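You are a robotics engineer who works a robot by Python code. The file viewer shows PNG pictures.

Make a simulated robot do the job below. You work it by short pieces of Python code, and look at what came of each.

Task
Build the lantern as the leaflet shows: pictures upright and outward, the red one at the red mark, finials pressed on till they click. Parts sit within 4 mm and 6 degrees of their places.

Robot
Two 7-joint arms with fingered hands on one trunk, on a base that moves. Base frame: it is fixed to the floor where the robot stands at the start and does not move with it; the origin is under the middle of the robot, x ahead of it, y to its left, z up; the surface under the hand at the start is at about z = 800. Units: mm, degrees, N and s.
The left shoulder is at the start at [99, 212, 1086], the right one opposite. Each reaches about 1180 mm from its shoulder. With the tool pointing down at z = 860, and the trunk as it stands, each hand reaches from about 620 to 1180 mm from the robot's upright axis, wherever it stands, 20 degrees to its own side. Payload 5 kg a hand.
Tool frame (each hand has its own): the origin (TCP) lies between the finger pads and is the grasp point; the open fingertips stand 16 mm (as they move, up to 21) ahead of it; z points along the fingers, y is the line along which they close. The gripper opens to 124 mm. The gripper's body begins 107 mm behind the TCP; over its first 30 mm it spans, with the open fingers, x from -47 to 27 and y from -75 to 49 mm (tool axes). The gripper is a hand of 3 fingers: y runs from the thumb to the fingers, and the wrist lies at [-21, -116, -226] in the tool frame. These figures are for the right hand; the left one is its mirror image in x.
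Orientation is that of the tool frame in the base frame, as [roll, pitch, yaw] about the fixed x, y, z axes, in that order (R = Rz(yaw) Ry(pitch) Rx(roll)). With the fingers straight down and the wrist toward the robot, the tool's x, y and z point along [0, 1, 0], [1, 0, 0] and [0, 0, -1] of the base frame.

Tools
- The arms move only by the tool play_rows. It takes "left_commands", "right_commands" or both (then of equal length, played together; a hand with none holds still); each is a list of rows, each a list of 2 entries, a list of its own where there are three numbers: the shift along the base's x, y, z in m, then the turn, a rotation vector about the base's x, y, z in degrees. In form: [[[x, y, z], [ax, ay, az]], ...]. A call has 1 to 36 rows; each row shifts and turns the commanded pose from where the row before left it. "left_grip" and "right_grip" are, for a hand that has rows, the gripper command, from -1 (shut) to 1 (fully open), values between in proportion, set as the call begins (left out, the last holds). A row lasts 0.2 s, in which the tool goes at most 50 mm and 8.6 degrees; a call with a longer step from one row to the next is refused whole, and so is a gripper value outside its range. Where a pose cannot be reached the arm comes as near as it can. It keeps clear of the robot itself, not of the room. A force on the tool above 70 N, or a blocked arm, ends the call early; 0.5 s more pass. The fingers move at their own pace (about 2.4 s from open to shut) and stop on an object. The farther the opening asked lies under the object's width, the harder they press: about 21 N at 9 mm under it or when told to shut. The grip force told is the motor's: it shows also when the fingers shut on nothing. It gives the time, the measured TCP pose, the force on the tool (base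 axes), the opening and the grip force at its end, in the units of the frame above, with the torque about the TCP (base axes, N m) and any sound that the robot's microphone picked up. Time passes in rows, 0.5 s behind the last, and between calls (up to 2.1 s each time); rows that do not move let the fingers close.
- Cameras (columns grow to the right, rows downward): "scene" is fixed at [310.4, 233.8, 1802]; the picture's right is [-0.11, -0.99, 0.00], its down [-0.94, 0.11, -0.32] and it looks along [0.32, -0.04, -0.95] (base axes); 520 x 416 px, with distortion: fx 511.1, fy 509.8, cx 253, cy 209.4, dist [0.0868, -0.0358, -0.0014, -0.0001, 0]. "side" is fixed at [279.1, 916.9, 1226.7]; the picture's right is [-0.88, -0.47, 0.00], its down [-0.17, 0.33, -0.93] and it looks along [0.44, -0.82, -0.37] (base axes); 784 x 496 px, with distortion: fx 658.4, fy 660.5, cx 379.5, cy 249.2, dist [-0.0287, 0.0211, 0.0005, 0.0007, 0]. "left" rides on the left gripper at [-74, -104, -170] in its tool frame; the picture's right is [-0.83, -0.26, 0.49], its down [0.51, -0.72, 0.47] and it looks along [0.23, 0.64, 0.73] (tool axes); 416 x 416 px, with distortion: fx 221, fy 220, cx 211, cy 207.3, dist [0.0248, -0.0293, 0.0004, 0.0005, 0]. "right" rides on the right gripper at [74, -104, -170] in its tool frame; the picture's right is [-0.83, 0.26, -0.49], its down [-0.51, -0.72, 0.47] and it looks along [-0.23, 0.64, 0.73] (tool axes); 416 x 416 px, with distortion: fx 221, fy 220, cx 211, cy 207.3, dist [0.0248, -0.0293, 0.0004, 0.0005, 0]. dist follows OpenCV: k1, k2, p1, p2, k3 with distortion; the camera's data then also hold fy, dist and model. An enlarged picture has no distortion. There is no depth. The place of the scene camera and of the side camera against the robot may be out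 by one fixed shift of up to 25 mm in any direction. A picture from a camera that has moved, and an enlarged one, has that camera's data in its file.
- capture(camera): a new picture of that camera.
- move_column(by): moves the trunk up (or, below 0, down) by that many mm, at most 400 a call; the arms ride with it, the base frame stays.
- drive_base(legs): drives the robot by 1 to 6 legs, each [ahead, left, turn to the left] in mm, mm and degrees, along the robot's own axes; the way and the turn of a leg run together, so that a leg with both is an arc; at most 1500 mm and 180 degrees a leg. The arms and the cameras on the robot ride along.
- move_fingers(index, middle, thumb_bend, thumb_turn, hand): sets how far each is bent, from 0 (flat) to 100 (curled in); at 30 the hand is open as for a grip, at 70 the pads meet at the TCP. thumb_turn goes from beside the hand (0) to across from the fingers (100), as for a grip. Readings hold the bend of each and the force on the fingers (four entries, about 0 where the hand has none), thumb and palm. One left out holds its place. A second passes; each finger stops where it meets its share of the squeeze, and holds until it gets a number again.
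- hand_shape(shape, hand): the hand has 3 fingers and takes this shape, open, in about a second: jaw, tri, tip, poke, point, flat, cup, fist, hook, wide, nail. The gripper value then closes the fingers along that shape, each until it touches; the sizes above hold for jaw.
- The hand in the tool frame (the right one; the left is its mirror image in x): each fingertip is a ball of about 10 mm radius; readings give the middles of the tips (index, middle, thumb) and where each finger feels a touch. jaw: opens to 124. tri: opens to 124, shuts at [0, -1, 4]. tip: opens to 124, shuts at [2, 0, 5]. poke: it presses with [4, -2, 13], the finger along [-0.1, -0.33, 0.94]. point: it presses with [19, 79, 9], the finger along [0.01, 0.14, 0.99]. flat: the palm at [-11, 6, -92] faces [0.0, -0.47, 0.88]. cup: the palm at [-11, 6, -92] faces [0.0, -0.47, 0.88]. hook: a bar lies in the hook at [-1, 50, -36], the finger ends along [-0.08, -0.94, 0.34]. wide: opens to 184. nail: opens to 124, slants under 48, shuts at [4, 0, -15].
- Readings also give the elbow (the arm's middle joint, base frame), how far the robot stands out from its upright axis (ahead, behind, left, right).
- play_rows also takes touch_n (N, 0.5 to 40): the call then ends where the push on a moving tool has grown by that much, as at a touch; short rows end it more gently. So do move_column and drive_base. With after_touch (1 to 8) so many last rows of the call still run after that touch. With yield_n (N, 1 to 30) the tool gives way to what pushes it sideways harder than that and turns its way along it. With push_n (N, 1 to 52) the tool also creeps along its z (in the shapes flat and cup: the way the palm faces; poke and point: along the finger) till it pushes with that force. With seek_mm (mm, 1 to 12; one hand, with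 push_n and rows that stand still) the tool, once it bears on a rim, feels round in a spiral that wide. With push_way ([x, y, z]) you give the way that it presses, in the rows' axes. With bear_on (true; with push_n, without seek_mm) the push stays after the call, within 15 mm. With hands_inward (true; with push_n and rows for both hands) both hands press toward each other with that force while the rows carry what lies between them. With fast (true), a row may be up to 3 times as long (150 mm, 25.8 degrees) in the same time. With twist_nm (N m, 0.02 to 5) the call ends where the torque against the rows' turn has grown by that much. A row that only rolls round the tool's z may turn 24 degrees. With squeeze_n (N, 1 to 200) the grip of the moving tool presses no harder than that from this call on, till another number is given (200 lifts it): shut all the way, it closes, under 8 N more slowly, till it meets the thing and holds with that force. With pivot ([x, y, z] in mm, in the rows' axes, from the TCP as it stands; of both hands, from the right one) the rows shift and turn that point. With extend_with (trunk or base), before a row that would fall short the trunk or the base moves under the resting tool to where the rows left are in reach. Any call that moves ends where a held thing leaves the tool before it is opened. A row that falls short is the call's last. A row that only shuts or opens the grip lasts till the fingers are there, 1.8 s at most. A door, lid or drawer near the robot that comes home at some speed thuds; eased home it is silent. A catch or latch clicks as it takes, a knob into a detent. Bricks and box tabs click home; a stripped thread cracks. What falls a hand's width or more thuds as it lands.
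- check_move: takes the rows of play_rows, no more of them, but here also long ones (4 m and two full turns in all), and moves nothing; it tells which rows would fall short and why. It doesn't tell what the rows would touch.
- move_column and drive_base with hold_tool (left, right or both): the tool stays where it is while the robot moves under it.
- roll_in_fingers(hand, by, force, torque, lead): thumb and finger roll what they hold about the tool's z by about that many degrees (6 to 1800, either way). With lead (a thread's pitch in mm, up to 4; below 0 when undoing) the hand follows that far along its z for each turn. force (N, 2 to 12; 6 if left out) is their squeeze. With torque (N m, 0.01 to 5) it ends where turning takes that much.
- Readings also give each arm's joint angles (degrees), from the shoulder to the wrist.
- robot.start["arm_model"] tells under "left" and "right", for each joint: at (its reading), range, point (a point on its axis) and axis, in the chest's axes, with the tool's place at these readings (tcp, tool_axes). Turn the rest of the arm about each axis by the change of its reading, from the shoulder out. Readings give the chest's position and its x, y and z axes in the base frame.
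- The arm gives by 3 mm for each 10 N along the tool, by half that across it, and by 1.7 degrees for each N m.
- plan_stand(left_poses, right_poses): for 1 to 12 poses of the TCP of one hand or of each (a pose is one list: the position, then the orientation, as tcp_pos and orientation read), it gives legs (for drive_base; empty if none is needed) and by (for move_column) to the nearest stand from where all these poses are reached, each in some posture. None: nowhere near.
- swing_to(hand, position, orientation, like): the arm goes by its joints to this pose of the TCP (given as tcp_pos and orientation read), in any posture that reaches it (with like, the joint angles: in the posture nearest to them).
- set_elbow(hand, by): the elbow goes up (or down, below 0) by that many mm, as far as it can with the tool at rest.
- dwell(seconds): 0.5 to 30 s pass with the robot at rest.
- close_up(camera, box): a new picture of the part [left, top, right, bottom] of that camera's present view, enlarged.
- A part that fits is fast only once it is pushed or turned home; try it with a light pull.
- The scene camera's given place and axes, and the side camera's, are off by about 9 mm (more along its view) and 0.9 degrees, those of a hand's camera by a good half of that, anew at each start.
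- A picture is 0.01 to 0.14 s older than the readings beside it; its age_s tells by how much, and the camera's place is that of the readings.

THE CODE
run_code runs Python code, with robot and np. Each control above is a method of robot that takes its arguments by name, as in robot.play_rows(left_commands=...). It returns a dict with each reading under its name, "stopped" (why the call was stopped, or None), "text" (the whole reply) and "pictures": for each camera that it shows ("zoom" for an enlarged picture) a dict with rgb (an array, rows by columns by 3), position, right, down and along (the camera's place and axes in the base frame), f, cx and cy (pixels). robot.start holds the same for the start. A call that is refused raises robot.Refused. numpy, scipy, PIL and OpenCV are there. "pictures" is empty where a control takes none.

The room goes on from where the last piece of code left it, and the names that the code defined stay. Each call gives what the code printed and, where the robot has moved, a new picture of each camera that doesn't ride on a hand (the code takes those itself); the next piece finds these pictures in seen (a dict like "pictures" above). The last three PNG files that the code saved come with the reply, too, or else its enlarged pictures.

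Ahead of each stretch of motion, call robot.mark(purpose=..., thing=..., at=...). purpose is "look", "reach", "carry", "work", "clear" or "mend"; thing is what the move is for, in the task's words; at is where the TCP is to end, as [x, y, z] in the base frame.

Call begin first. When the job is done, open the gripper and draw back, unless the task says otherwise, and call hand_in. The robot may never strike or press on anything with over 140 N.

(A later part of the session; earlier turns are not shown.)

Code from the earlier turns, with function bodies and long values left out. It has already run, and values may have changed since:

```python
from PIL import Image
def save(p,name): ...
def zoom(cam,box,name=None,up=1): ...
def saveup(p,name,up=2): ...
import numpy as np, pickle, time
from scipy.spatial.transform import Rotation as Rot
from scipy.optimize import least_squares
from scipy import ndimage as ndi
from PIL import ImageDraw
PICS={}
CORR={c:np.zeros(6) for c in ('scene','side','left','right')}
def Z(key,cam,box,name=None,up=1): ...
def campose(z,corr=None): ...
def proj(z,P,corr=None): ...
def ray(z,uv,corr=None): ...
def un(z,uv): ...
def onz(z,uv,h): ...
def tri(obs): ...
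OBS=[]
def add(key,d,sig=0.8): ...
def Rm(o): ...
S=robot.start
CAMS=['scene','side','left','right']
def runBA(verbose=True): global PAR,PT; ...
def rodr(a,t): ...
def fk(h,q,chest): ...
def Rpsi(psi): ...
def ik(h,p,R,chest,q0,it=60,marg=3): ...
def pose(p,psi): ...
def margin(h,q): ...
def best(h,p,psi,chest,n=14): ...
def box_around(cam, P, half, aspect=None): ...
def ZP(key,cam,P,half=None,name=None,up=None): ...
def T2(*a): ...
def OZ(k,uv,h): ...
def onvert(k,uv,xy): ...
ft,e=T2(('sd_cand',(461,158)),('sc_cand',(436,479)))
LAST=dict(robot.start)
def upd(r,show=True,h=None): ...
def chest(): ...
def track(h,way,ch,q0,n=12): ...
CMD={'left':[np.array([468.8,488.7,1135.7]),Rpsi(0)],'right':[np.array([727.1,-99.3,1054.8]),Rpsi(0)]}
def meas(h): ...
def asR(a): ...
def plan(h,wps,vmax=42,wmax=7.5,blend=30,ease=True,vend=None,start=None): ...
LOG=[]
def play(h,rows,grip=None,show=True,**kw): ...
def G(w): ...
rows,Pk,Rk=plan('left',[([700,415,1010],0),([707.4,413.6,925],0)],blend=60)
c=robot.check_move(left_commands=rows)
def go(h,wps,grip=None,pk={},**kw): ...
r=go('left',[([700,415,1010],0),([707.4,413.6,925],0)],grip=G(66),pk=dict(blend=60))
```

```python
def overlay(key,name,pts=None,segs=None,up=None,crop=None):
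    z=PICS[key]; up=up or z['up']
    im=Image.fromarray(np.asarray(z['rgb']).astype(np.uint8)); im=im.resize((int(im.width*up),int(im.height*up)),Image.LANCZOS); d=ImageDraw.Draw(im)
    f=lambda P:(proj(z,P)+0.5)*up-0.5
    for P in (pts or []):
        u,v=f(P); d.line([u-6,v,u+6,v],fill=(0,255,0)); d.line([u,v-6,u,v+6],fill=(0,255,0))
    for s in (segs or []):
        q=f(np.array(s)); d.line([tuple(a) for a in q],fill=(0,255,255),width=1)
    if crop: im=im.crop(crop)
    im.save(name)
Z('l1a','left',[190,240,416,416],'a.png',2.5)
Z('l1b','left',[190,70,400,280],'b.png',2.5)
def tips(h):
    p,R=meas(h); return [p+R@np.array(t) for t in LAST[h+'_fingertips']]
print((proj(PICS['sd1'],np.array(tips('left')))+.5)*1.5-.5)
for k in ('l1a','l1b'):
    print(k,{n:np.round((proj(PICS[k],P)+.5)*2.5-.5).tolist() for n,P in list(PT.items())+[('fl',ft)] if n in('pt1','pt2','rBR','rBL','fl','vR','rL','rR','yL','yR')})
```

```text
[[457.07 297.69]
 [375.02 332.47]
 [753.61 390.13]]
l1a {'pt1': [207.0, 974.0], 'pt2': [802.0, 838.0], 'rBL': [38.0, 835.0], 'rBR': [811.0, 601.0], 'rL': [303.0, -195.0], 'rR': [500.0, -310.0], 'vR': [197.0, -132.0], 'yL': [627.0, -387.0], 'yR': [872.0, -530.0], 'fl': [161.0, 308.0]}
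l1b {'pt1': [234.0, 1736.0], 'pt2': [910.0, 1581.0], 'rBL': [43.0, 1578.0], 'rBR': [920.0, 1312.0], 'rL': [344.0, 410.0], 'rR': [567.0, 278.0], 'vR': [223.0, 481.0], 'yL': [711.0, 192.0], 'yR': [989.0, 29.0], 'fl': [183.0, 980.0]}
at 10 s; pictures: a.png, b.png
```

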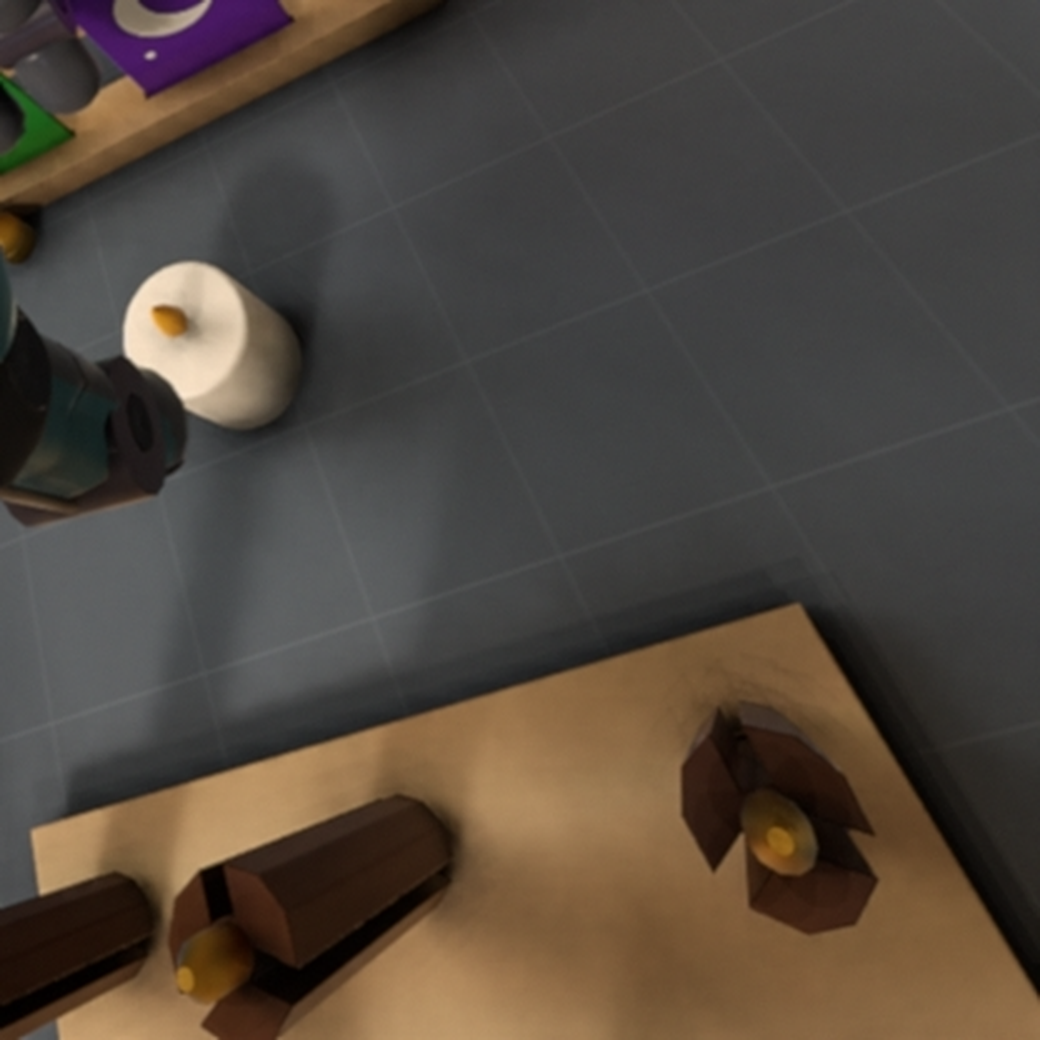

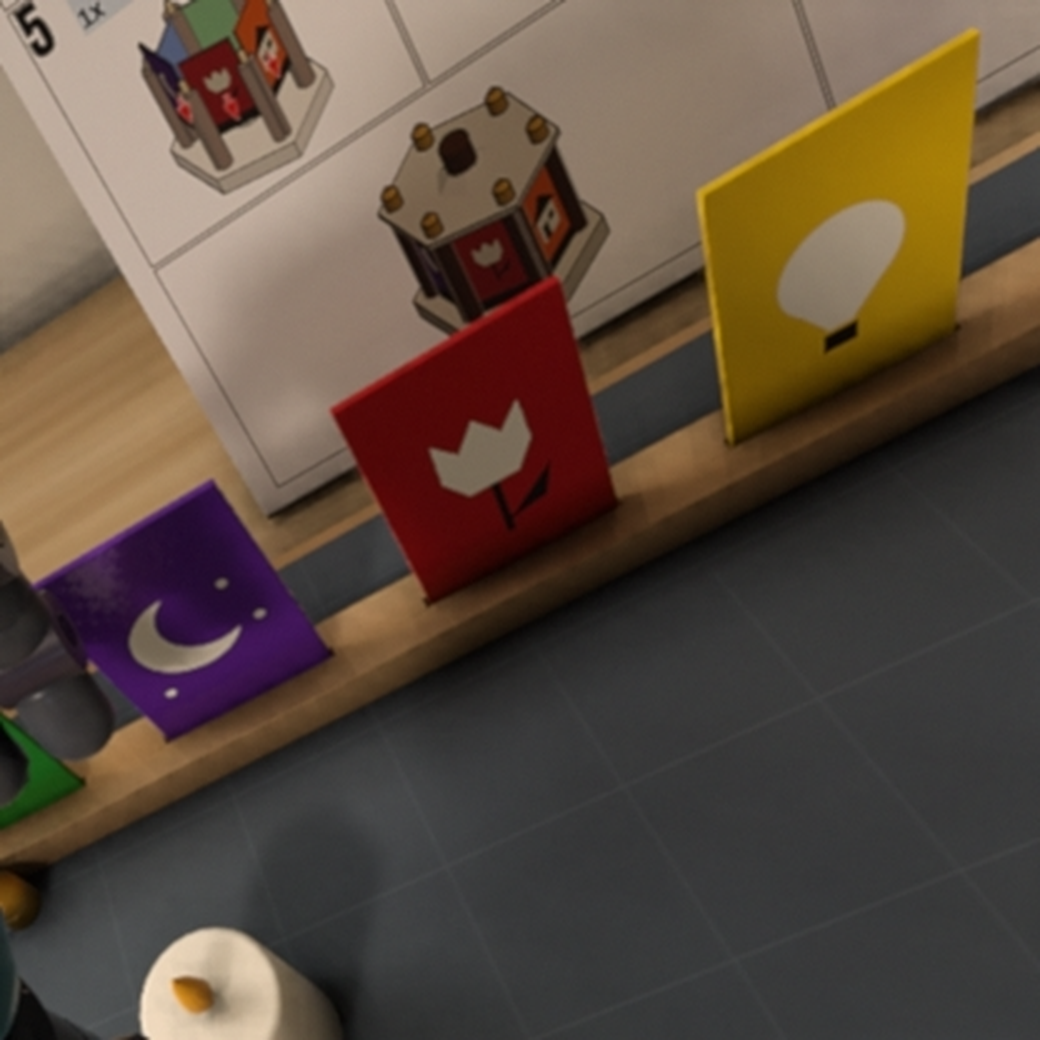

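```python
STOPS={}   # name -> dict(p,R,d)  reading and its fitted correction
def newstop(name,h,src=None):
    src=src or LAST
    STOPS[name]=dict(h=h,p=np.array(src[h+'_tcp_pos'],float),R=Rm(src[h+'_orientation']),d=np.zeros(6),tips=np.array(src[h+'_fingertips']),cmd=[CMD[h][0].copy(),CMD[h][1].copy()])
    return name
newstop('L0','left',S); newstop('R0','right',S); newstop('L1','left')
PICS['l_posts']['stop']='L0'; PICS['r_lid']['stop']='R0'
for k in ('l1','l1a','l1b'): PICS[k]['stop']='L1'
def campose(z,corr=None):
    c=(corr or CORR)[z['cam']]
    p,R=z['position']+z['R']@c[:3], z['R']@Rot.from_rotvec(np.radians(c[3:])).as_matrix()
    if 'stop' in z and z['cam'] in('left','right'):
        st=STOPS[z['stop']]; d=corr[z['stop']] if corr and z['stop'] in corr else st['d']
        Rd=Rot.from_rotvec(np.radians(d[3:])).as_matrix(); p=st['p']+d[:3]+Rd@(p-st['p']); R=Rd@R
    return p,R
def stoppose(n,corr=None):
    st=STOPS[n]; d=corr[n] if corr and n in corr else st['d']
    return st['p']+d[:3],Rot.from_rotvec(np.radians(d[3:])).as_matrix()@st['R']
TOOLPT={}  # point name -> (stop, tool-frame xyz, sigma)
for s_,pre in (('L0','l'),('R0','r'),('L1','l1')):
    for n,t in zip('imt',STOPS[s_]['tips']): TOOLPT[pre+'f'+n]=(s_,t,0.7)
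add('l1a',{'pt1':(185,980),'pt2':(781,841),'rBL':(32,830),'rBR':(799,603),'fl':(153,310)},0.8)
add('l1b',{'vR':(214,484),'rL':(335,412),'rR':(557,281),'yL':(701,194),'yR':(978,33),'fl':(174,982)},1.0)
add('sd_cand',{'fl':(461,158)}); add('sc_cand',{'fl':(436,479)})
add('sd1',{'l1fm':(372,331),'l1fi':(452,293),'l1ft':(752,389)},1.5)
def runBA(verbose=True):
    global PT,PAR
    names=sorted(set(o[1] for o in OBS))
    struct=lambda n: n[:2] in('bc','bh','lc','lh')
    free=[n for n in names if not struct(n) and (n in TOOLPT or sum(o[1]==n for o in OBS)>1)]
    def init(n):
        if n in TOOLPT: p,R=stoppose(TOOLPT[n][0]); return p+R@TOOLPT[n][1]
        return tri([(PICS[o[0]],o[2]) for o in OBS if o[1]==n])[0]
    X0=[init(n) for n in free]
    used=sorted(set([PICS[o[0]].get('stop') for o in OBS if PICS[o[0]]['cam'] in('left','right')]+[TOOLPT[n][0] for n in free if n in TOOLPT]))
    K=CAMS+used; nk=6*len(K)
    x0=np.r_[np.concatenate([CORR[c] for c in CAMS]+[STOPS[s]['d'] for s in used]),np.zeros(3),PAR,np.ravel(X0)]
    bykey={}
    for k,n,uv,s in OBS:
        if struct(n) or n in free: bykey.setdefault(k,[]).append((n,uv,s))
    def unpack(x):
        corr={c:x[6*i:6*i+6] for i,c in enumerate(K)}; sh=x[nk:nk+3]; par=x[nk+3:nk+15]
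        P={n:x[nk+15+3*i:nk+18+3*i] for i,n in enumerate(free)}
        for pre,q in (('b',par[:6]),('l',par[6:])):
            for k in range(6):
                a=np.radians(q[2]+30+60*k)
                P[pre+'c%d'%k]=np.array([q[0]+q[4]*np.cos(a),q[1]+q[4]*np.sin(a),q[3]])
                P[pre+'h%d'%k]=np.array([q[0]+q[5]*np.cos(a),q[1]+q[5]*np.sin(a),q[3]])
        return corr,sh,par,P
    def res(x):
        corr,sh,par,P=unpack(x); r=[]
        for k,l in bykey.items():
            r.append(((proj(PICS[k],np.array([P[a[0]] for a in l]),corr)-np.array([a[1] for a in l]))/np.array([a[2] for a in l])[:,None]).ravel())
        for c,k in (('scene','sc_base'),('side','sd_base')):
            r.append((corr[c][:3]-PICS[k]['R'].T@sh)/6); r.append(corr[c][3:]/0.6)
        for c in ('left','right'): r.append(corr[c][:3]/3); r.append(corr[c][3:]/0.35)
        for s in used: r.append(corr[s][:3]/0.55); r.append(corr[s][3:]/0.07)
        r.append(sh/12)
        for n,(s,t,sg) in TOOLPT.items():
            if n in P: p,R=stoppose(s,corr); r.append((P[n]-p-R@t)/sg)
        for grp,s in ((['pt%d'%i for i in range(6)],0.2),(['rBL','rBR','rFL','rFR'],0.2),([a+b for a in 'gvryuo' for b in 'LR'],0.4)):
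            zs=np.array([P[n][2] for n in grp if n in P]); r.append((zs-zs.mean())/s)
        r.append([(par[5]-par[11])/0.1])
        return np.concatenate(r)
    s=least_squares(res,x0,loss='soft_l1',f_scale=1.5)
    corr,sh,PAR,PT=unpack(s.x)
    for c in CAMS: CORR[c]=corr[c].copy()
    for c in used: STOPS[c]['d']=corr[c].copy()
    cov=np.linalg.inv(s.jac.T@s.jac); sd=np.sqrt(np.diag(cov))
    if verbose:
        print('rms',np.sqrt(np.mean(s.fun**2))); 
        for c in K: print(c,corr[c])
        print('base',PAR[:6],sd[nk+3:nk+9]); print('lid',PAR[6:])
        for n in free:
            if n in TOOLPT: p,R=stoppose(TOOLPT[n][0]); print(n,'tool res',(PT[n]-p)@R-TOOLPT[n][1])
            elif n[:2] in('pt','fl'): print(n,PT[n])
runBA()
```

```text
rms 0.533389224321221
scene [-10.09  10.49  -9.54   0.07  -0.17  -0.77]
side [  2.25   4.94 -16.12  -0.18   0.01  -0.23]
left [ 3.18 -0.52 -5.15 -0.25 -0.28 -0.11]
right [ 0.06 -0.92  3.17  0.19  0.12  0.1 ]
L0 [-0.14  0.3   0.23  0.01 -0.02 -0.01]
L1 [ 0.07 -0.56 -0.02  0.    0.01  0.02]
R0 [ 0.08  0.17 -0.22 -0.   -0.02 -0.01]
base [555.43 144.09  -3.03 828.93  87.96  65.99] [0.78 0.85 0.1  0.68 0.18 0.14]
lid [ 589.45 -119.4     8.69  815.06   82.09   66.02]
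fl [707.57 417.12 874.06]
l1fi tool res [ 0.17  0.54 -0.52]
l1fm tool res [ 0.14  0.18 -0.05]
l1ft tool res [-0.01 -0.01 -0.01]
lfi tool res [-0.51 -2.01  0.5 ]
lfm tool res [-0.15 -0.02 -0.71]
lft tool res [0.19 0.35 0.45]
pt0 [593.8  492.47 941.74]
pt1 [589.91 417.59 941.84]
pt2 [585.92 342.33 941.76]
pt3 [509.07 496.78 941.77]
pt4 [505.61 421.64 941.72]
pt5 [501.5  346.65 941.68]
rfi tool res [ 0.2  -0.01 -0.16]
rfm tool res [-0.27  0.05 -0.24]
rft tool res [ 0.37 -0.03  0.84]
at 10 s; pictures: none, as the robot has not moved
```

```python
STILL=[[[0,0,0],[0,0,0]]]
r=go('left',[([706.3,414.4,850],0)],pk=dict(vmax=30))
r=play('left',STILL,grip=-1)
print(r['left_fingertips'],r['left_finger forces'],[ (k,v) for k,v in r.items() if 'touch' in k])
newstop('L2','left')
ZP('sd2','side',[707,414,850],name='a.png')
ZP('l2','left',[707,417,850],name='b.png',half=60); PICS['l2']['stop']='L2'
```

```text
t=11.4 stopped=None
 left pos [706.2, 412.7, 849.6] ori [-179.9, 0.0, 90.0] F [0.5, 0.0, 0.4] T [-0.01, 0.02, -0.02] w 65.4 gf 0.1 q [60.1, 43.7, -30.1, 82.9, 41.7, -64.7, 17.6]
  meas-cmd [-0.1 -1.7 -0.4] [0.  0.1 0. ]
t=13.6 stopped=None
 left pos [706.3, 412.7, 850.0] ori [180.0, 0.0, 90.0] F [0.4, -1.1, 0.6] T [0.03, 0.01, -0.04] w 25.9 gf 21.0 q [60.1, 43.7, -30.0, 82.9, 41.7, -64.6, 17.6]
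  meas-cmd [ 0.  -1.7  0. ] [0. 0. 0.]
[[-8.0, 20.1, 4.7], [16.1, 22.8, 4.4], [0.6, -26.7, 3.2]] [11.5, 7.1, 0.0, 0.1, 19.9, 0.1] [('left_touch', [[-5.2, 15.1, 4.6], [13.7, 15.5, 5.3], [1.4, -18.6, 3.9]])]
at 14 s; pictures: scene, side, a.png, b.png
```

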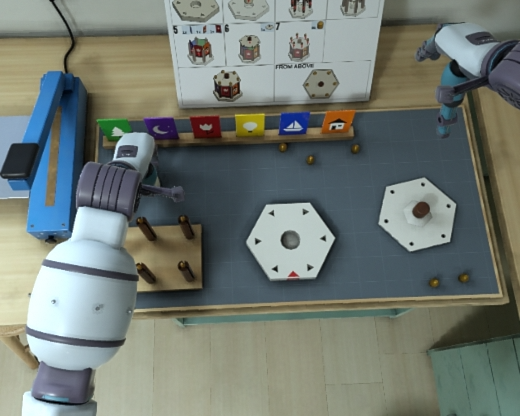

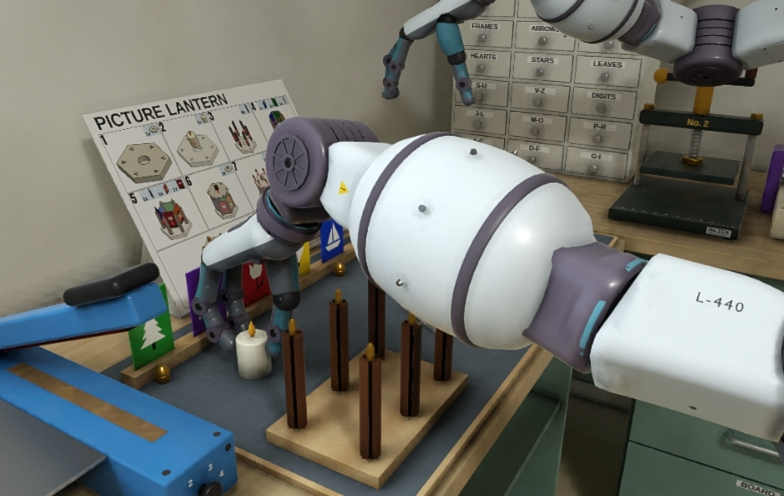

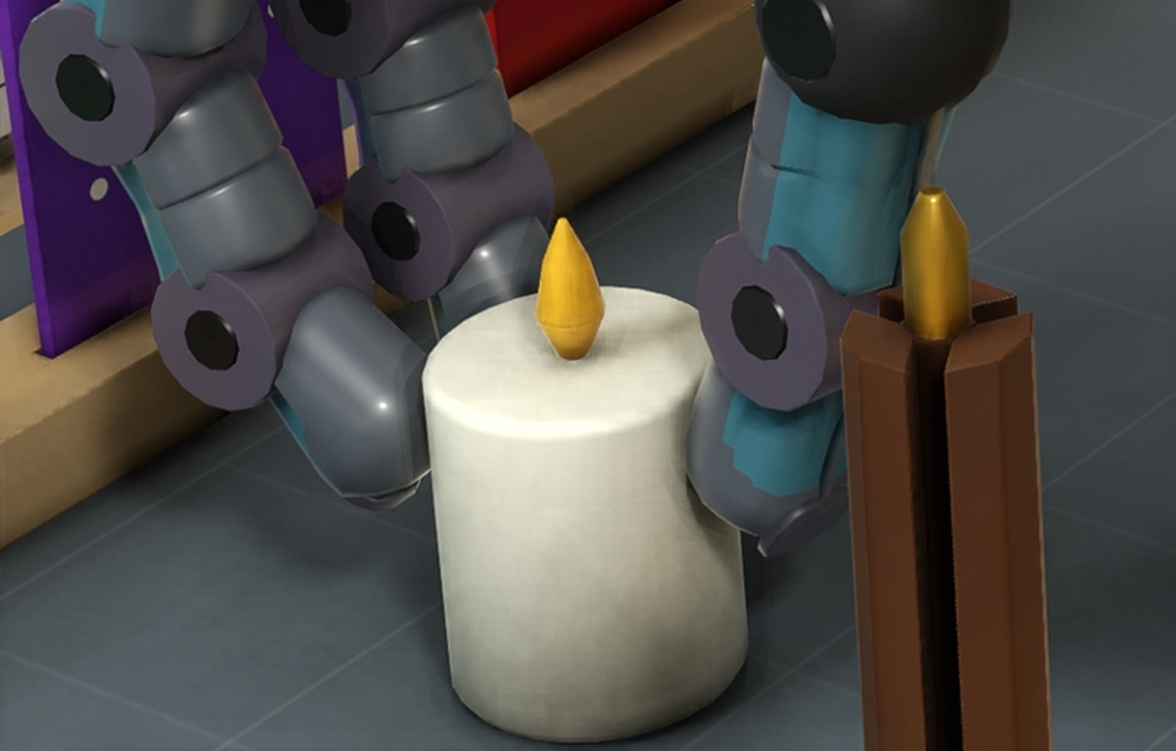

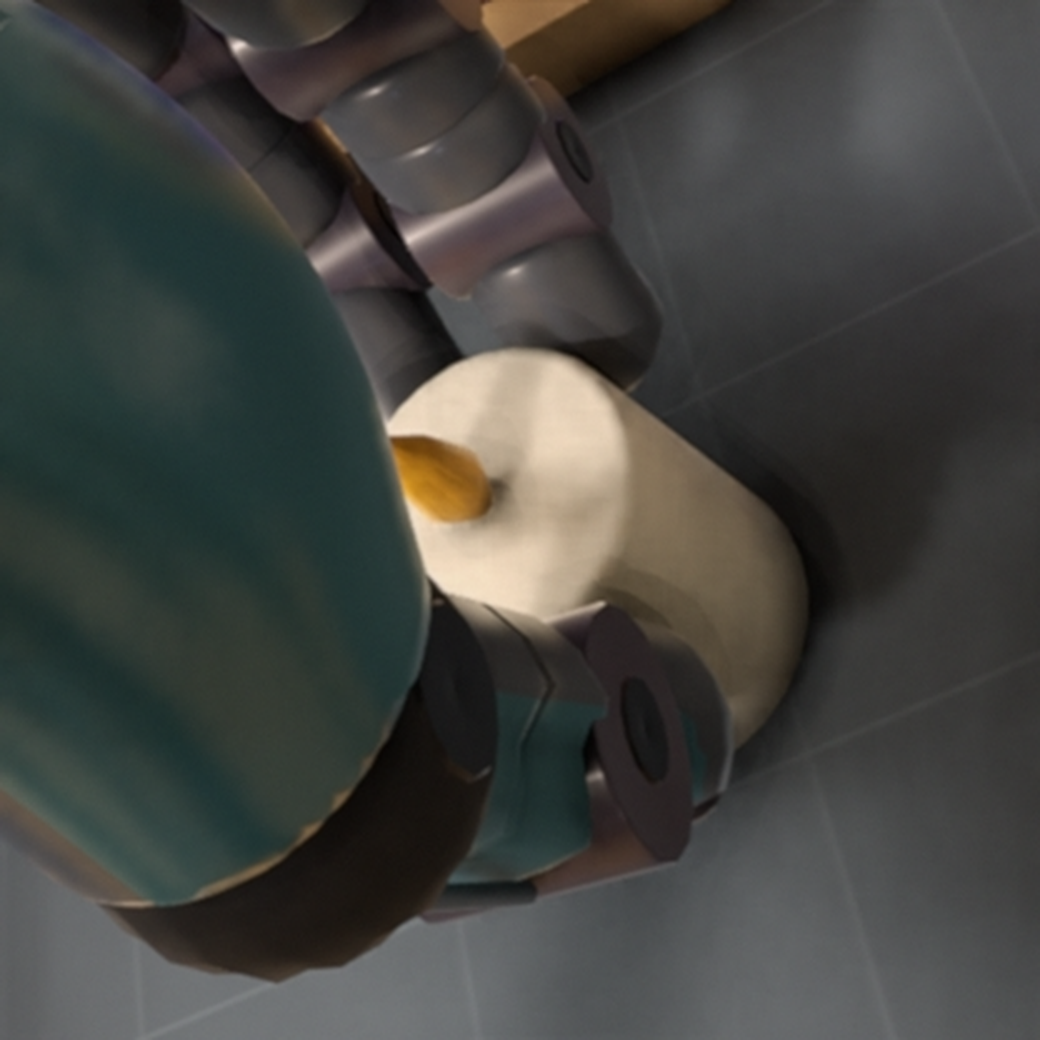

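```python
def segdist(a,b,c,d,n=60):
    t=np.linspace(0,1,n)[:,None]; A=a+(b-a)*t; u=d-c; s=np.clip((A-c)@u/(u@u),0,1)[:,None]
    return np.linalg.norm(A-(c+s*u),axis=1)
def swivel(h,p,R,q0,ze):
    ch=chest(); q=np.array(q0,float); q,ok=ik(h,np.array(p,float),R,ch,q,60,1)
    for _ in range(200):
        pp,RR,pts,axs=fk(h,q,ch); e=ze-pts[3][2]
        if abs(e)<3: break
        J=np.vstack([np.cross(axs,pp-pts).T/300,axs.T]); n=np.linalg.svd(J)[2][-1]
        dz=(np.cross(axs[:3],pts[3]-pts[:3])[:,2])@n[:3]
        q2,ok2=ik(h,np.array(p,float),R,ch,q+np.degrees(n*np.clip(e/dz,-.05,.05)),20,1)
        if not ok2 or np.abs(q2-q).max()<1e-2: break
        q=q2
    return q,ok
def sight(h,q,target):
    pp,RR,pts,axs=fk(h,q,chest()); sh,el,wr=pts[1],pts[3],pts[5]; out=[]
    for cam in('side','scene'):
        c=np.array(S['pictures'][cam]['position']); t=np.array(target,float)
        rad=np.interp(np.linspace(0,1,60),[0,.3,.45,.65,.8,1],[50,50,85,80,45,50])
        out.append(round(min((segdist(sh,el,c,t)-70).min(),(segdist(el,wr,c,t)-rad).min())))
    return out,np.round(el)
print(LAST['left_elbow'])
for p,psi,tg in (([555,140,880],0,[555,144,830]),([500,114,945],27,[500,114,830]),([500,180,945],-33,[500,180,830]),([614,174,945],27,[614,174,830]),([509,493,915],-3,[509,497,900])):
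    for ze in (1100,1200,1300,1400,1500):
        q,ok=swivel('left',p,Rpsi(psi),LAST['left_joint angles'],ze); print(p,psi,ze,sight('left',q,tg),np.round(q),margin('left',q).min().round())
```

```text
[163.4, 529.6, 1017.7]
[555, 140, 880] 0 1100 ([105, -4], array([ 214.,  543., 1100.])) [ 79.  48. -72. 116.  33. -77.  67.] 28.0
[555, 140, 880] 0 1200 ([124, -4], array([ 249.,  550., 1199.])) [ 99.  49. -96. 116.  37. -68.  79.] 28.0
[555, 140, 880] 0 1300 ([168, -4], array([ 281.,  528., 1298.])) [ 118.   45. -120.  116.   40.  -59.   92.] 27.0
[555, 140, 880] 0 1400 ([197, -4], array([ 310.,  466., 1400.])) [ 133.   35. -141.  116.   40.  -49.  108.] 6.0
[555, 140, 880] 0 1500 ([197, -4], array([ 317.,  441., 1426.])) [ 137.   31. -146.  116.   39.  -45.  113.] 1.0
[500, 114, 945] 27 1100 ([73, 20], array([ 258.,  498., 1100.])) [  82.   41.  -71.  124.   32. -107.   95.] 8.0
[500, 114, 945] 27 1200 ([107, 15], array([ 286.,  511., 1200.])) [100.  43. -91. 124.  41. -99. 106.] 16.0
[500, 114, 945] 27 1300 ([188, 6], array([ 306.,  496., 1300.])) [ 117.   40. -110.  124.   48.  -89.  116.] 20.0
[500, 114, 945] 27 1400 ([261, -11], array([ 318.,  453., 1400.])) [ 132.   34. -128.  124.   54.  -77.  126.] 19.0
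[500, 114, 945] 27 1500 ([280, -32], array([ 319.,  371., 1498.])) [ 145.   22. -144.  124.   58.  -63.  136.] 3.0
[500, 180, 945] -33 1100 ([109, 15], array([ 136.,  598., 1100.])) [ 68.  57. -51. 122.  56. -66.  24.] 22.0
[500, 180, 945] -33 1200 ([130, 15], array([ 157.,  620., 1199.])) [ 92.  63. -80. 122.  58. -55.  32.] 22.0
[500, 180, 945] -33 1300 ([166, 15], array([ 181.,  614., 1300.])) [ 119.   61. -113.  122.   58.  -43.   42.] 22.0
[500, 180, 945] -33 1400 ([206, 15], array([ 208.,  578., 1400.])) [ 140.   53. -139.  122.   54.  -30.   56.] 8.0
[500, 180, 945] -33 1500 ([212, 15], array([ 217.,  559., 1431.])) [ 144.   49. -146.  122.   51.  -26.   63.] 1.0
[614, 174, 945] 27 1100 ([128, -11], array([ 255.,  502., 1100.])) [ 82.  41. -64. 108.  32. -97.  81.] 18.0
[614, 174, 945] 27 1200 ([142, -16], array([ 277.,  521., 1200.])) [ 99.  44. -87. 108.  42. -88.  93.] 27.0
[614, 174, 945] 27 1300 ([206, -19], array([ 295.,  511., 1300.])) [ 117.   43. -110.  108.   50.  -78.  102.] 36.0
[614, 174, 945] 27 1400 ([259, -22], array([ 309.,  469., 1398.])) [ 132.   36. -130.  108.   56.  -66.  112.] 17.0
[614, 174, 945] 27 1500 ([271, -33], array([ 316.,  403., 1476.])) [ 142.   26. -146.  108.   61.  -54.  120.] 1.0
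[509, 493, 915] -3 1100 ([130, 61], array([ -27.,  652., 1100.])) [ 28.  67.  -7. 111.  56. -62.  21.] 33.0
[509, 493, 915] -3 1200 ([130, 61], array([ -15.,  680., 1200.])) [ 44.  80. -32. 111.  60. -50.  30.] 33.0
[509, 493, 915] -3 1300 ([130, 61], array([  14.,  682., 1299.])) [ 137.   82. -135.  111.   61.  -38.   40.] 12.0
[509, 493, 915] -3 1400 ([130, 61], array([  20.,  680., 1316.])) [ 147.   80. -146.  111.   61.  -35.   42.] 1.0
[509, 493, 915] -3 1500 ([130, 61], array([  20.,  680., 1316.])) [ 147.   80. -146.  111.   61.  -35.   42.] 1.0
at 14 s; pictures: none, as the robot has not moved
```

```python
robot.mark(purpose='carry',thing='candle',at=[554,141,854])
r=go('left',[([706.3,414.4,915],0),([685,270,925],0),([554.3,141.2,915],0),([554.3,141.2,875],0)],pk=dict(blend=30))
print(r['left_fingertips'],r['left_touch'],r['left_elbow'])
newstop('L3','left')
Z('sd3','side',[395,245,535,340],'a.png',1.5)
ZP('l3','left',[555,144,829],name='b.png',half=85); PICS['l3']['stop']='L3'
ZP('sc3','scene',[555,144,829],name='c.png',half=55)
```

```text
t=16.6 stopped=None
 left pos [554.7, 140.1, 874.9] ori [180.0, 0.0, 90.0] F [-0.2, -0.1, -1.1] T [-0.02, 0.0, 0.02] w 25.9 gf 20.8 q [54.3, 35.1, -39.7, 115.4, 22.3, -87.1, 46.0]
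  meas-cmd [ 0.4 -1.1 -0.1] [0. 0. 0.]
[[-8.9, 20.3, 5.0], [15.8, 22.8, 5.3], [0.6, -26.7, 3.2]] [[-5.3, 14.5, 5.5], [12.5, 16.6, 4.8], [1.5, -20.6, 3.5]] [152.4, 467.1, 951.8]
at 17 s; pictures: scene, side, a.png, b.png, c.png
```

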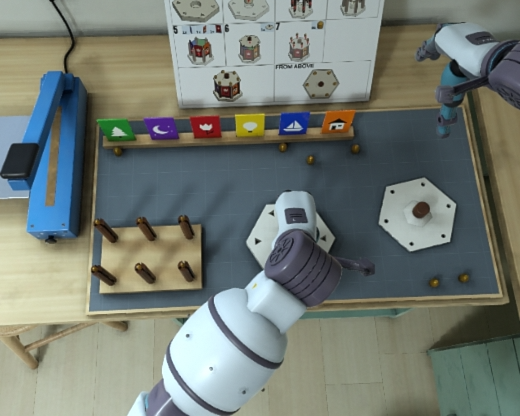

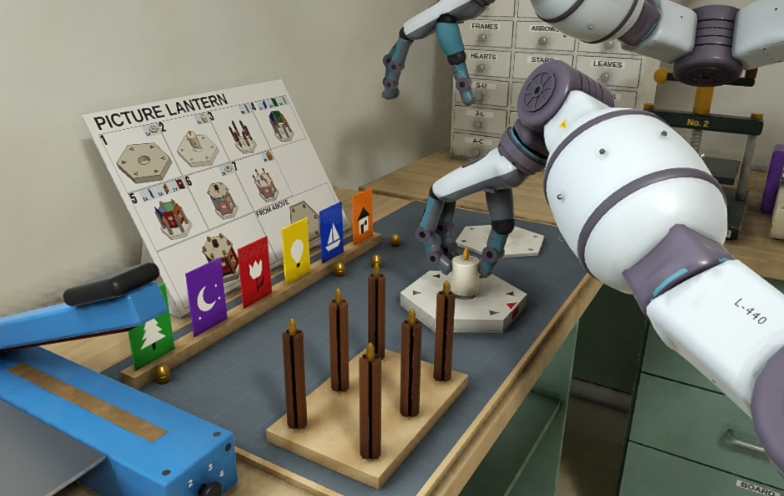

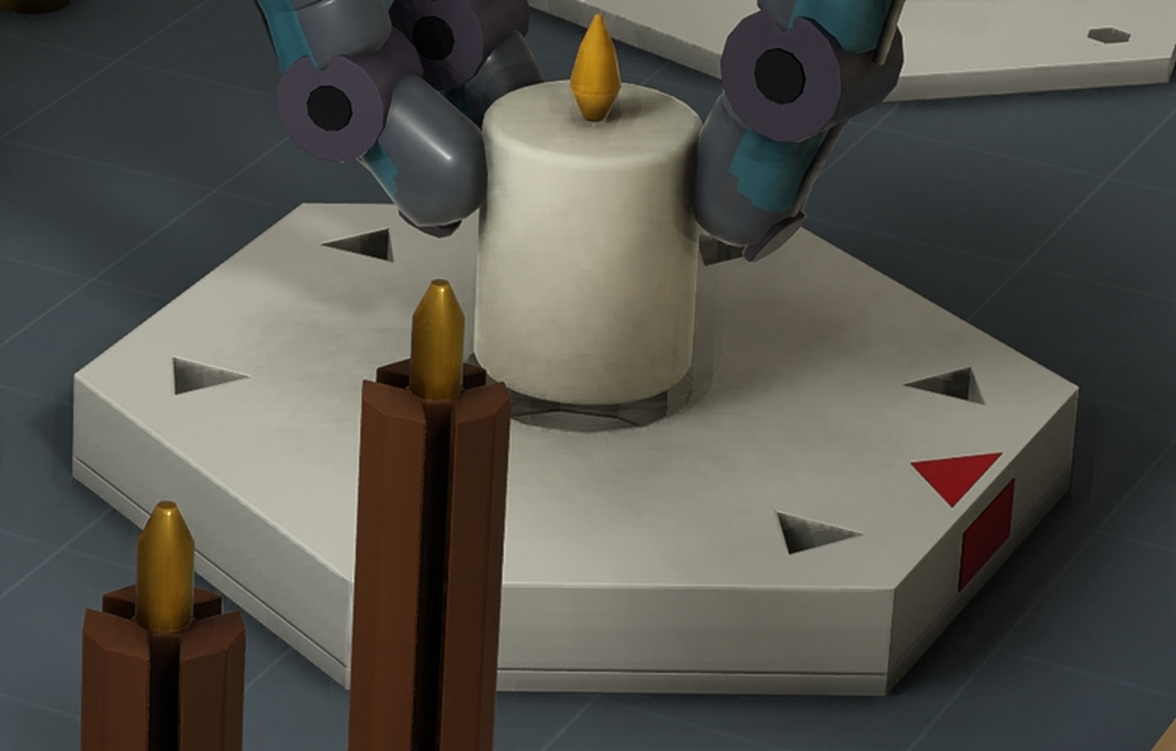

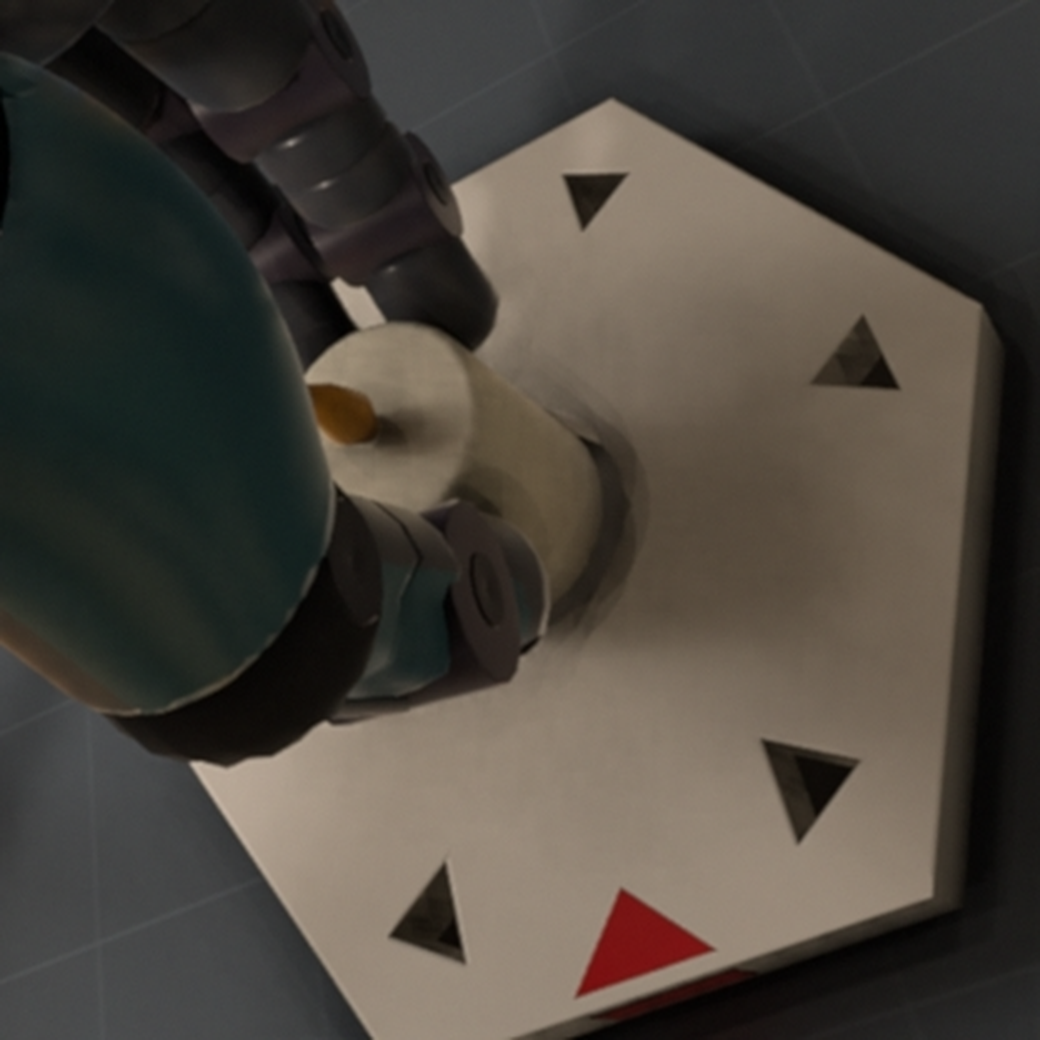

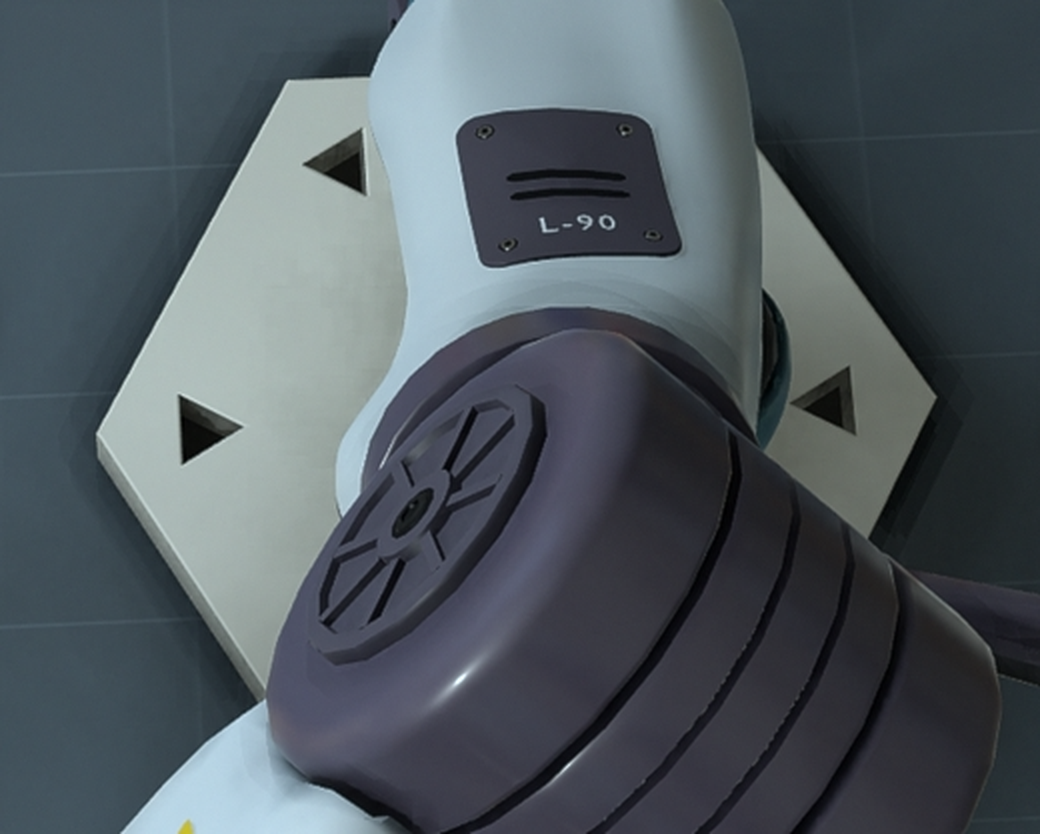

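```python
def img(z,sig=0.8):
    k='_f%.1f'%sig
    if k not in z: z[k]=np.stack([ndi.gaussian_filter(np.asarray(z['rgb'],float)[...,c],sig) for c in range(3)],-1)
    return z[k]
def find_edges(z,uv,nrm,w,fn=None,along=2,pol=0):
    """search along normals; fn maps rgb->scalar (else colour gradient); pol: sign wanted of d(fn)/dn"""
    I=img(z); t=np.arange(-w,w+.01,.25); tg=np.stack([-nrm[:,1],nrm[:,0]],1); prof=0
    offs=np.linspace(-along,along,3) if along else [0]
    for a in offs:
        X=uv[:,None,:]+t[None,:,None]*nrm[:,None,:]+a*tg[:,None,:]
        prof=prof+np.stack([ndi.map_coordinates(I[...,c],[X[...,1],X[...,0]],order=1,mode='nearest') for c in range(3)],-1)/len(offs)
    if fn is None:
        g=np.linalg.norm(ndi.gaussian_filter1d(prof,2,axis=1,order=1),axis=-1)*4
    else:
        g=ndi.gaussian_filter1d(fn(prof),2,axis=1,order=1)*4; g=np.abs(g) if pol==0 else g*pol
    i=np.clip(g.argmax(1),1,len(t)-2); j=np.arange(len(uv)); a,b,c=g[j,i-1],g[j,i],g[j,i+1]
    d=np.where(np.abs(a-2*b+c)>1e-9,0.5*(a-c)/(a-2*b+c+1e-12),0); off=t[i]+np.clip(d,-1,1)*.25
    H,W=I.shape[:2]; ok=(i>1)&(i<len(t)-2)&(uv[:,0]>3)&(uv[:,0]<W-4)&(uv[:,1]>3)&(uv[:,1]<H-4)
    return uv+off[:,None]*nrm,np.where(ok,b,0),off
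def fitline(z,a,b,w=3,m=0.15,fn=None,pol=0):
    a=np.array(a,float);b=np.array(b,float); L=np.linalg.norm(b-a); d=(b-a)/L; n=np.array([-d[1],d[0]])
    s=np.linspace(m,1-m,max(6,int(L/2))); uv=a+s[:,None]*(b-a)
    p,g,off=find_edges(z,uv,np.tile(n,(len(s),1)),w,fn,along=1,pol=pol); k=g>max(1.5,0.3*np.median(g))
    if k.sum()<4: return None
    r=least_squares(lambda x:x[0]+x[1]*(s[k]-.5)-off[k],[np.median(off[k]),0],loss='cauchy',f_scale=0.3)
    return a+n*(r.x[0]-.5*r.x[1]),b+n*(r.x[0]+.5*r.x[1])
def inter(l1,l2):
    A=np.array([l1[1]-l1[0],l2[0]-l2[1]]).T; t=np.linalg.solve(A,l2[0]-l1[0]); return l1[0]+t[0]*(l1[1]-l1[0])
lum=lambda p:p.mean(-1)
def fitpoly(z,V,w=3):
    V=np.array(V,float)
    for ww in (w,2):
        L=[fitline(z,V[i],V[(i+1)%len(V)],ww) for i in range(len(V))]
        if any(l is None for l in L): return None
        V=np.array([inter(L[i-1],L[i]) for i in range(len(V))])
    return V
def holeV(k,par=None,rt=9.0):
    par=PAR if par is None else par; a=np.radians(par[2]+30+60*k); c=np.array([par[0]+par[5]*np.cos(a),par[1]+par[5]*np.sin(a),par[3]])
    return np.array([c+rt*np.array([np.cos(a+np.pi+j*2*np.pi/3),np.sin(a+np.pi+j*2*np.pi/3),0]) for j in range(3)])
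def addholes(key,ks,w=4,sig=0.35,dry=False):
    global OBS
    z=PICS[key]
    for k in ks:
        V0=proj(z,holeV(k)); V=fitpoly(z,V0,w)
        if V is None: print(key,k,'none'); continue
        X=np.array([onz(z,v,PAR[3]) for v in V]); c=X.mean(0); uv=proj(z,c)
        print(key,k,'off',(c-holeV(k).mean(0))[:2],'r',np.linalg.norm(X-c,axis=1))
        if not dry: OBS=[o for o in OBS if not(o[0]==key and o[1]=='bh%d'%k)]+[(key,'bh%d'%k,uv,sig)]
addholes('sc_base',range(6),3); addholes('sd_base',[0,2,3,4,5],3); addholes('l3',[2,3,4,5],5)
add('l3',{'bc5':(612,97),'bc4':(979,303),'bc3':(932,897)},0.8)
runBA()
```

```text
sc_base 0 off [-0.02  0.23] r [8.68 8.81 8.81]
sc_base 1 off [0.08 0.13] r [8.83 8.79 8.69]
sc_base 2 off [0.12 0.12] r [8.75 8.8  8.74]
sc_base 3 off [0.17 0.15] r [8.87 8.73 8.86]
sc_base 4 off [0.06 0.18] r [8.75 8.78 8.81]
sc_base 5 off [0.01 0.26] r [8.69 8.85 8.87]
sd_base 0 off [0.15 0.07] r [8.86 8.72 8.67]
sd_base 2 off [-0.02  0.01] r [8.76 8.74 8.86]
sd_base 3 off [0.   0.02] r [8.86 8.75 8.73]
sd_base 4 off [-0.01  0.15] r [8.63 8.88 8.63]
sd_base 5 off [0.13 0.09] r [8.75 8.69 8.83]
l3 2 off [0.46 0.34] r [8.74 8.7  8.74]
l3 3 off [0.42 0.01] r [8.79 8.88 8.82]
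l3 4 off [ 0.64 -0.17] r [8.93 8.66 8.8 ]
l3 5 off [0.91 0.03] r [8.65 8.64 8.53]
rms 0.5258993008807307
scene [-10.81  10.77  -9.74   0.1   -0.13  -0.79]
side [  2.32   5.   -15.68  -0.17   0.01  -0.24]
left [ 3.07 -0.15 -4.94 -0.23 -0.26 -0.14]
right [ 0.13 -0.97  3.08  0.2   0.13  0.08]
L0 [-0.1   0.23  0.26  0.01 -0.02 -0.01]
L1 [ 0.05 -0.7   0.2  -0.    0.01  0.01]
L3 [-0.09  0.13 -0.37  0.    0.    0.  ]
R0 [ 0.15  0.16 -0.11 -0.   -0.02 -0.01]
base [555.52 144.18  -3.01 829.27  87.97  65.99] [0.7  0.82 0.09 0.61 0.15 0.1 ]
lid [ 589.6  -119.54    8.7   815.37   82.09   66.02]
fl [707.43 417.07 874.3 ]
l1fi tool res [ 0.17  0.51 -0.47]
l1fm tool res [0.14 0.14 0.01]
l1ft tool res [-0.01 -0.03  0.03]
lfi tool res [-0.51 -2.05  0.51]
lfm tool res [-0.17 -0.06 -0.69]
lft tool res [0.2  0.38 0.45]
pt0 [593.69 492.43 941.94]
pt1 [589.86 417.55 942.03]
pt2 [585.88 342.38 941.96]
pt3 [509.   496.73 941.97]
pt4 [505.57 421.64 941.93]
pt5 [501.48 346.69 941.88]
rfi tool res [ 0.2   0.03 -0.21]
rfm tool res [-0.28  0.1  -0.32]
rft tool res [ 0.37 -0.01  0.76]
at 17 s; pictures: none, as the robot has not moved
```

```python
def fitmodel(model,x0,prior,ws=(8,4,2.5),verbose=True,gmin=2.0,fs=0.5):
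    """model(x)-> list of dict(key,P(n,3),T(n,3),fn,pol,wt); edges searched along the picture normal (T turned by +90deg)"""
    x=np.array(x0,float); x00=x.copy(); prior=np.array(prior,float)
    for w in ws:
        cs=model(x); found=[]
        for c in cs:
            z=PICS[c['key']]; uv=proj(z,c['P']); t=proj(z,c['P']+0.1*c['T'])-uv; t/=np.linalg.norm(t,axis=1)[:,None]; n=np.stack([-t[:,1],t[:,0]],1)
            p,g,off=find_edges(z,uv,n,w*c.get('ws',1),c.get('fn'),pol=c.get('pol',0),along=c.get('along',2)); found.append((p,n,g>gmin))
        def res(xx):
            r=[]
            for c,(p,n,k) in zip(model(xx),found): r.append(((proj(PICS[c['key']],c['P'])-p)*n).sum(1)[k]*c.get('wt',1))
            return np.concatenate(r+[(xx-x00)/prior*0.5])
        s=least_squares(res,x,loss='cauchy',f_scale=max(fs,w/4)); x=s.x
    sd=np.sqrt(np.diag(np.linalg.pinv(s.jac.T@s.jac)))*0.5
    if verbose:
        for c,(p,n,k) in zip(model(x),found):
            r=((proj(PICS[c['key']],c['P'])-p)*n).sum(1)[k]; print('   ',c['key'],c.get('nm',''),'%d/%d in'%((np.abs(r)<1).sum(),len(k)),'med %.2f'%(np.median(r) if len(r) else 0))
    return x,sd,found
def draw(model,x,key,name,found=None,up=None,crop=None,extra=None):
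    z=PICS[key]; up=up or z['up']
    im=Image.fromarray(np.clip(255*(np.asarray(z['rgb'])/255.)**0.7,0,255).astype(np.uint8)); im=im.resize((int(im.width*up),int(im.height*up)),Image.LANCZOS); d=ImageDraw.Draw(im)
    for i,c in enumerate(model(x)):
        if c['key']!=key: continue
        for u,v in (proj(z,c['P'])+.5)*up-.5: d.ellipse([u-1,v-1,u+1,v+1],fill=(0,255,0))
    for s in (extra or []): d.line([tuple(a) for a in (proj(z,np.array(s))+.5)*up-.5],fill=(0,255,255))
    if crop: im=im.crop(crop)
    im.save(name)
def axisR(tx,ty,yaw=0): # lean of the top toward +x by tx deg, toward +y by ty deg
    return Rot.from_rotvec(np.radians([-ty,tx,0])).as_matrix()@Rot.from_rotvec(np.radians([0,0,yaw])).as_matrix()
def sil(key,o,R,r,h0,h1,side,n=25,**kw):
    c=campose(PICS[key])[0]; a=R[:,2]; v=o-c; v=v-a*(v@a); D=np.linalg.norm(v); v/=D; s=np.cross(v,a)*side
    k=r/D; e=s*np.sqrt(1-k*k)-v*k; h=np.linspace(h0,h1,n)[:,None]
    return dict(key=key,P=o+r*e+h*a,T=np.tile(a*side,(n,1)),nm='sil%+d'%side,**kw)   # normal points outward
def arc(key,o,R,r,h,a0,a1,n=25,**kw):
    c=campose(PICS[key])[0]; v=(c-o)@R; b=np.arctan2(v[1],v[0]); t=b+np.radians(np.linspace(a0,a1,n))
    return dict(key=key,P=o+(np.stack([r*np.cos(t),r*np.sin(t),h+0*t],1))@R.T,T=np.stack([-np.sin(t),np.cos(t),0*t],1)@R.T,nm='arc%.0f'%h,**kw)
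def mcand(x):
    o=x[:3]; R=axisR(x[3],x[4])
    return [sil('sd3',o,R,19,3,22,1),sil('sd3',o,R,19,3,22,-1),arc('sd3',o,R,18.5,0.3,-35,60),arc('sd3',o,R,18.5,45.7,130,160,8),arc('sd3',o,R,18.5,45.7,200,230,8),
            sil('l3',o,R,19,3,28,1),arc('l3',o,R,18.7,0.6,15,75),arc('l3',o,R,18.7,45.5,110,200)]
x,sd,f=fitmodel(mcand,[555.5,144.2,834,0,0],[3,3,2,2,2]); print(x,sd,'socket',PAR[:2])
draw(mcand,x,'sd3','a.png'); draw(mcand,x,'l3','b.png')
```

```text
sd3 sil+1 24/25 in med 0.04
    sd3 sil-1 25/25 in med 0.05
    sd3 arc0 21/25 in med 0.26
    sd3 arc46 8/8 in med 0.01
    sd3 arc46 8/8 in med 0.36
    l3 sil+1 14/25 in med 0.33
    l3 arc1 25/25 in med -0.08
    l3 arc46 17/25 in med 0.46
[554.29 145.1  833.84   0.3   -0.7 ] [0.05 0.06 0.04 0.17 0.21] socket [555.52 144.18]
at 17 s; pictures: a.png, b.png
```

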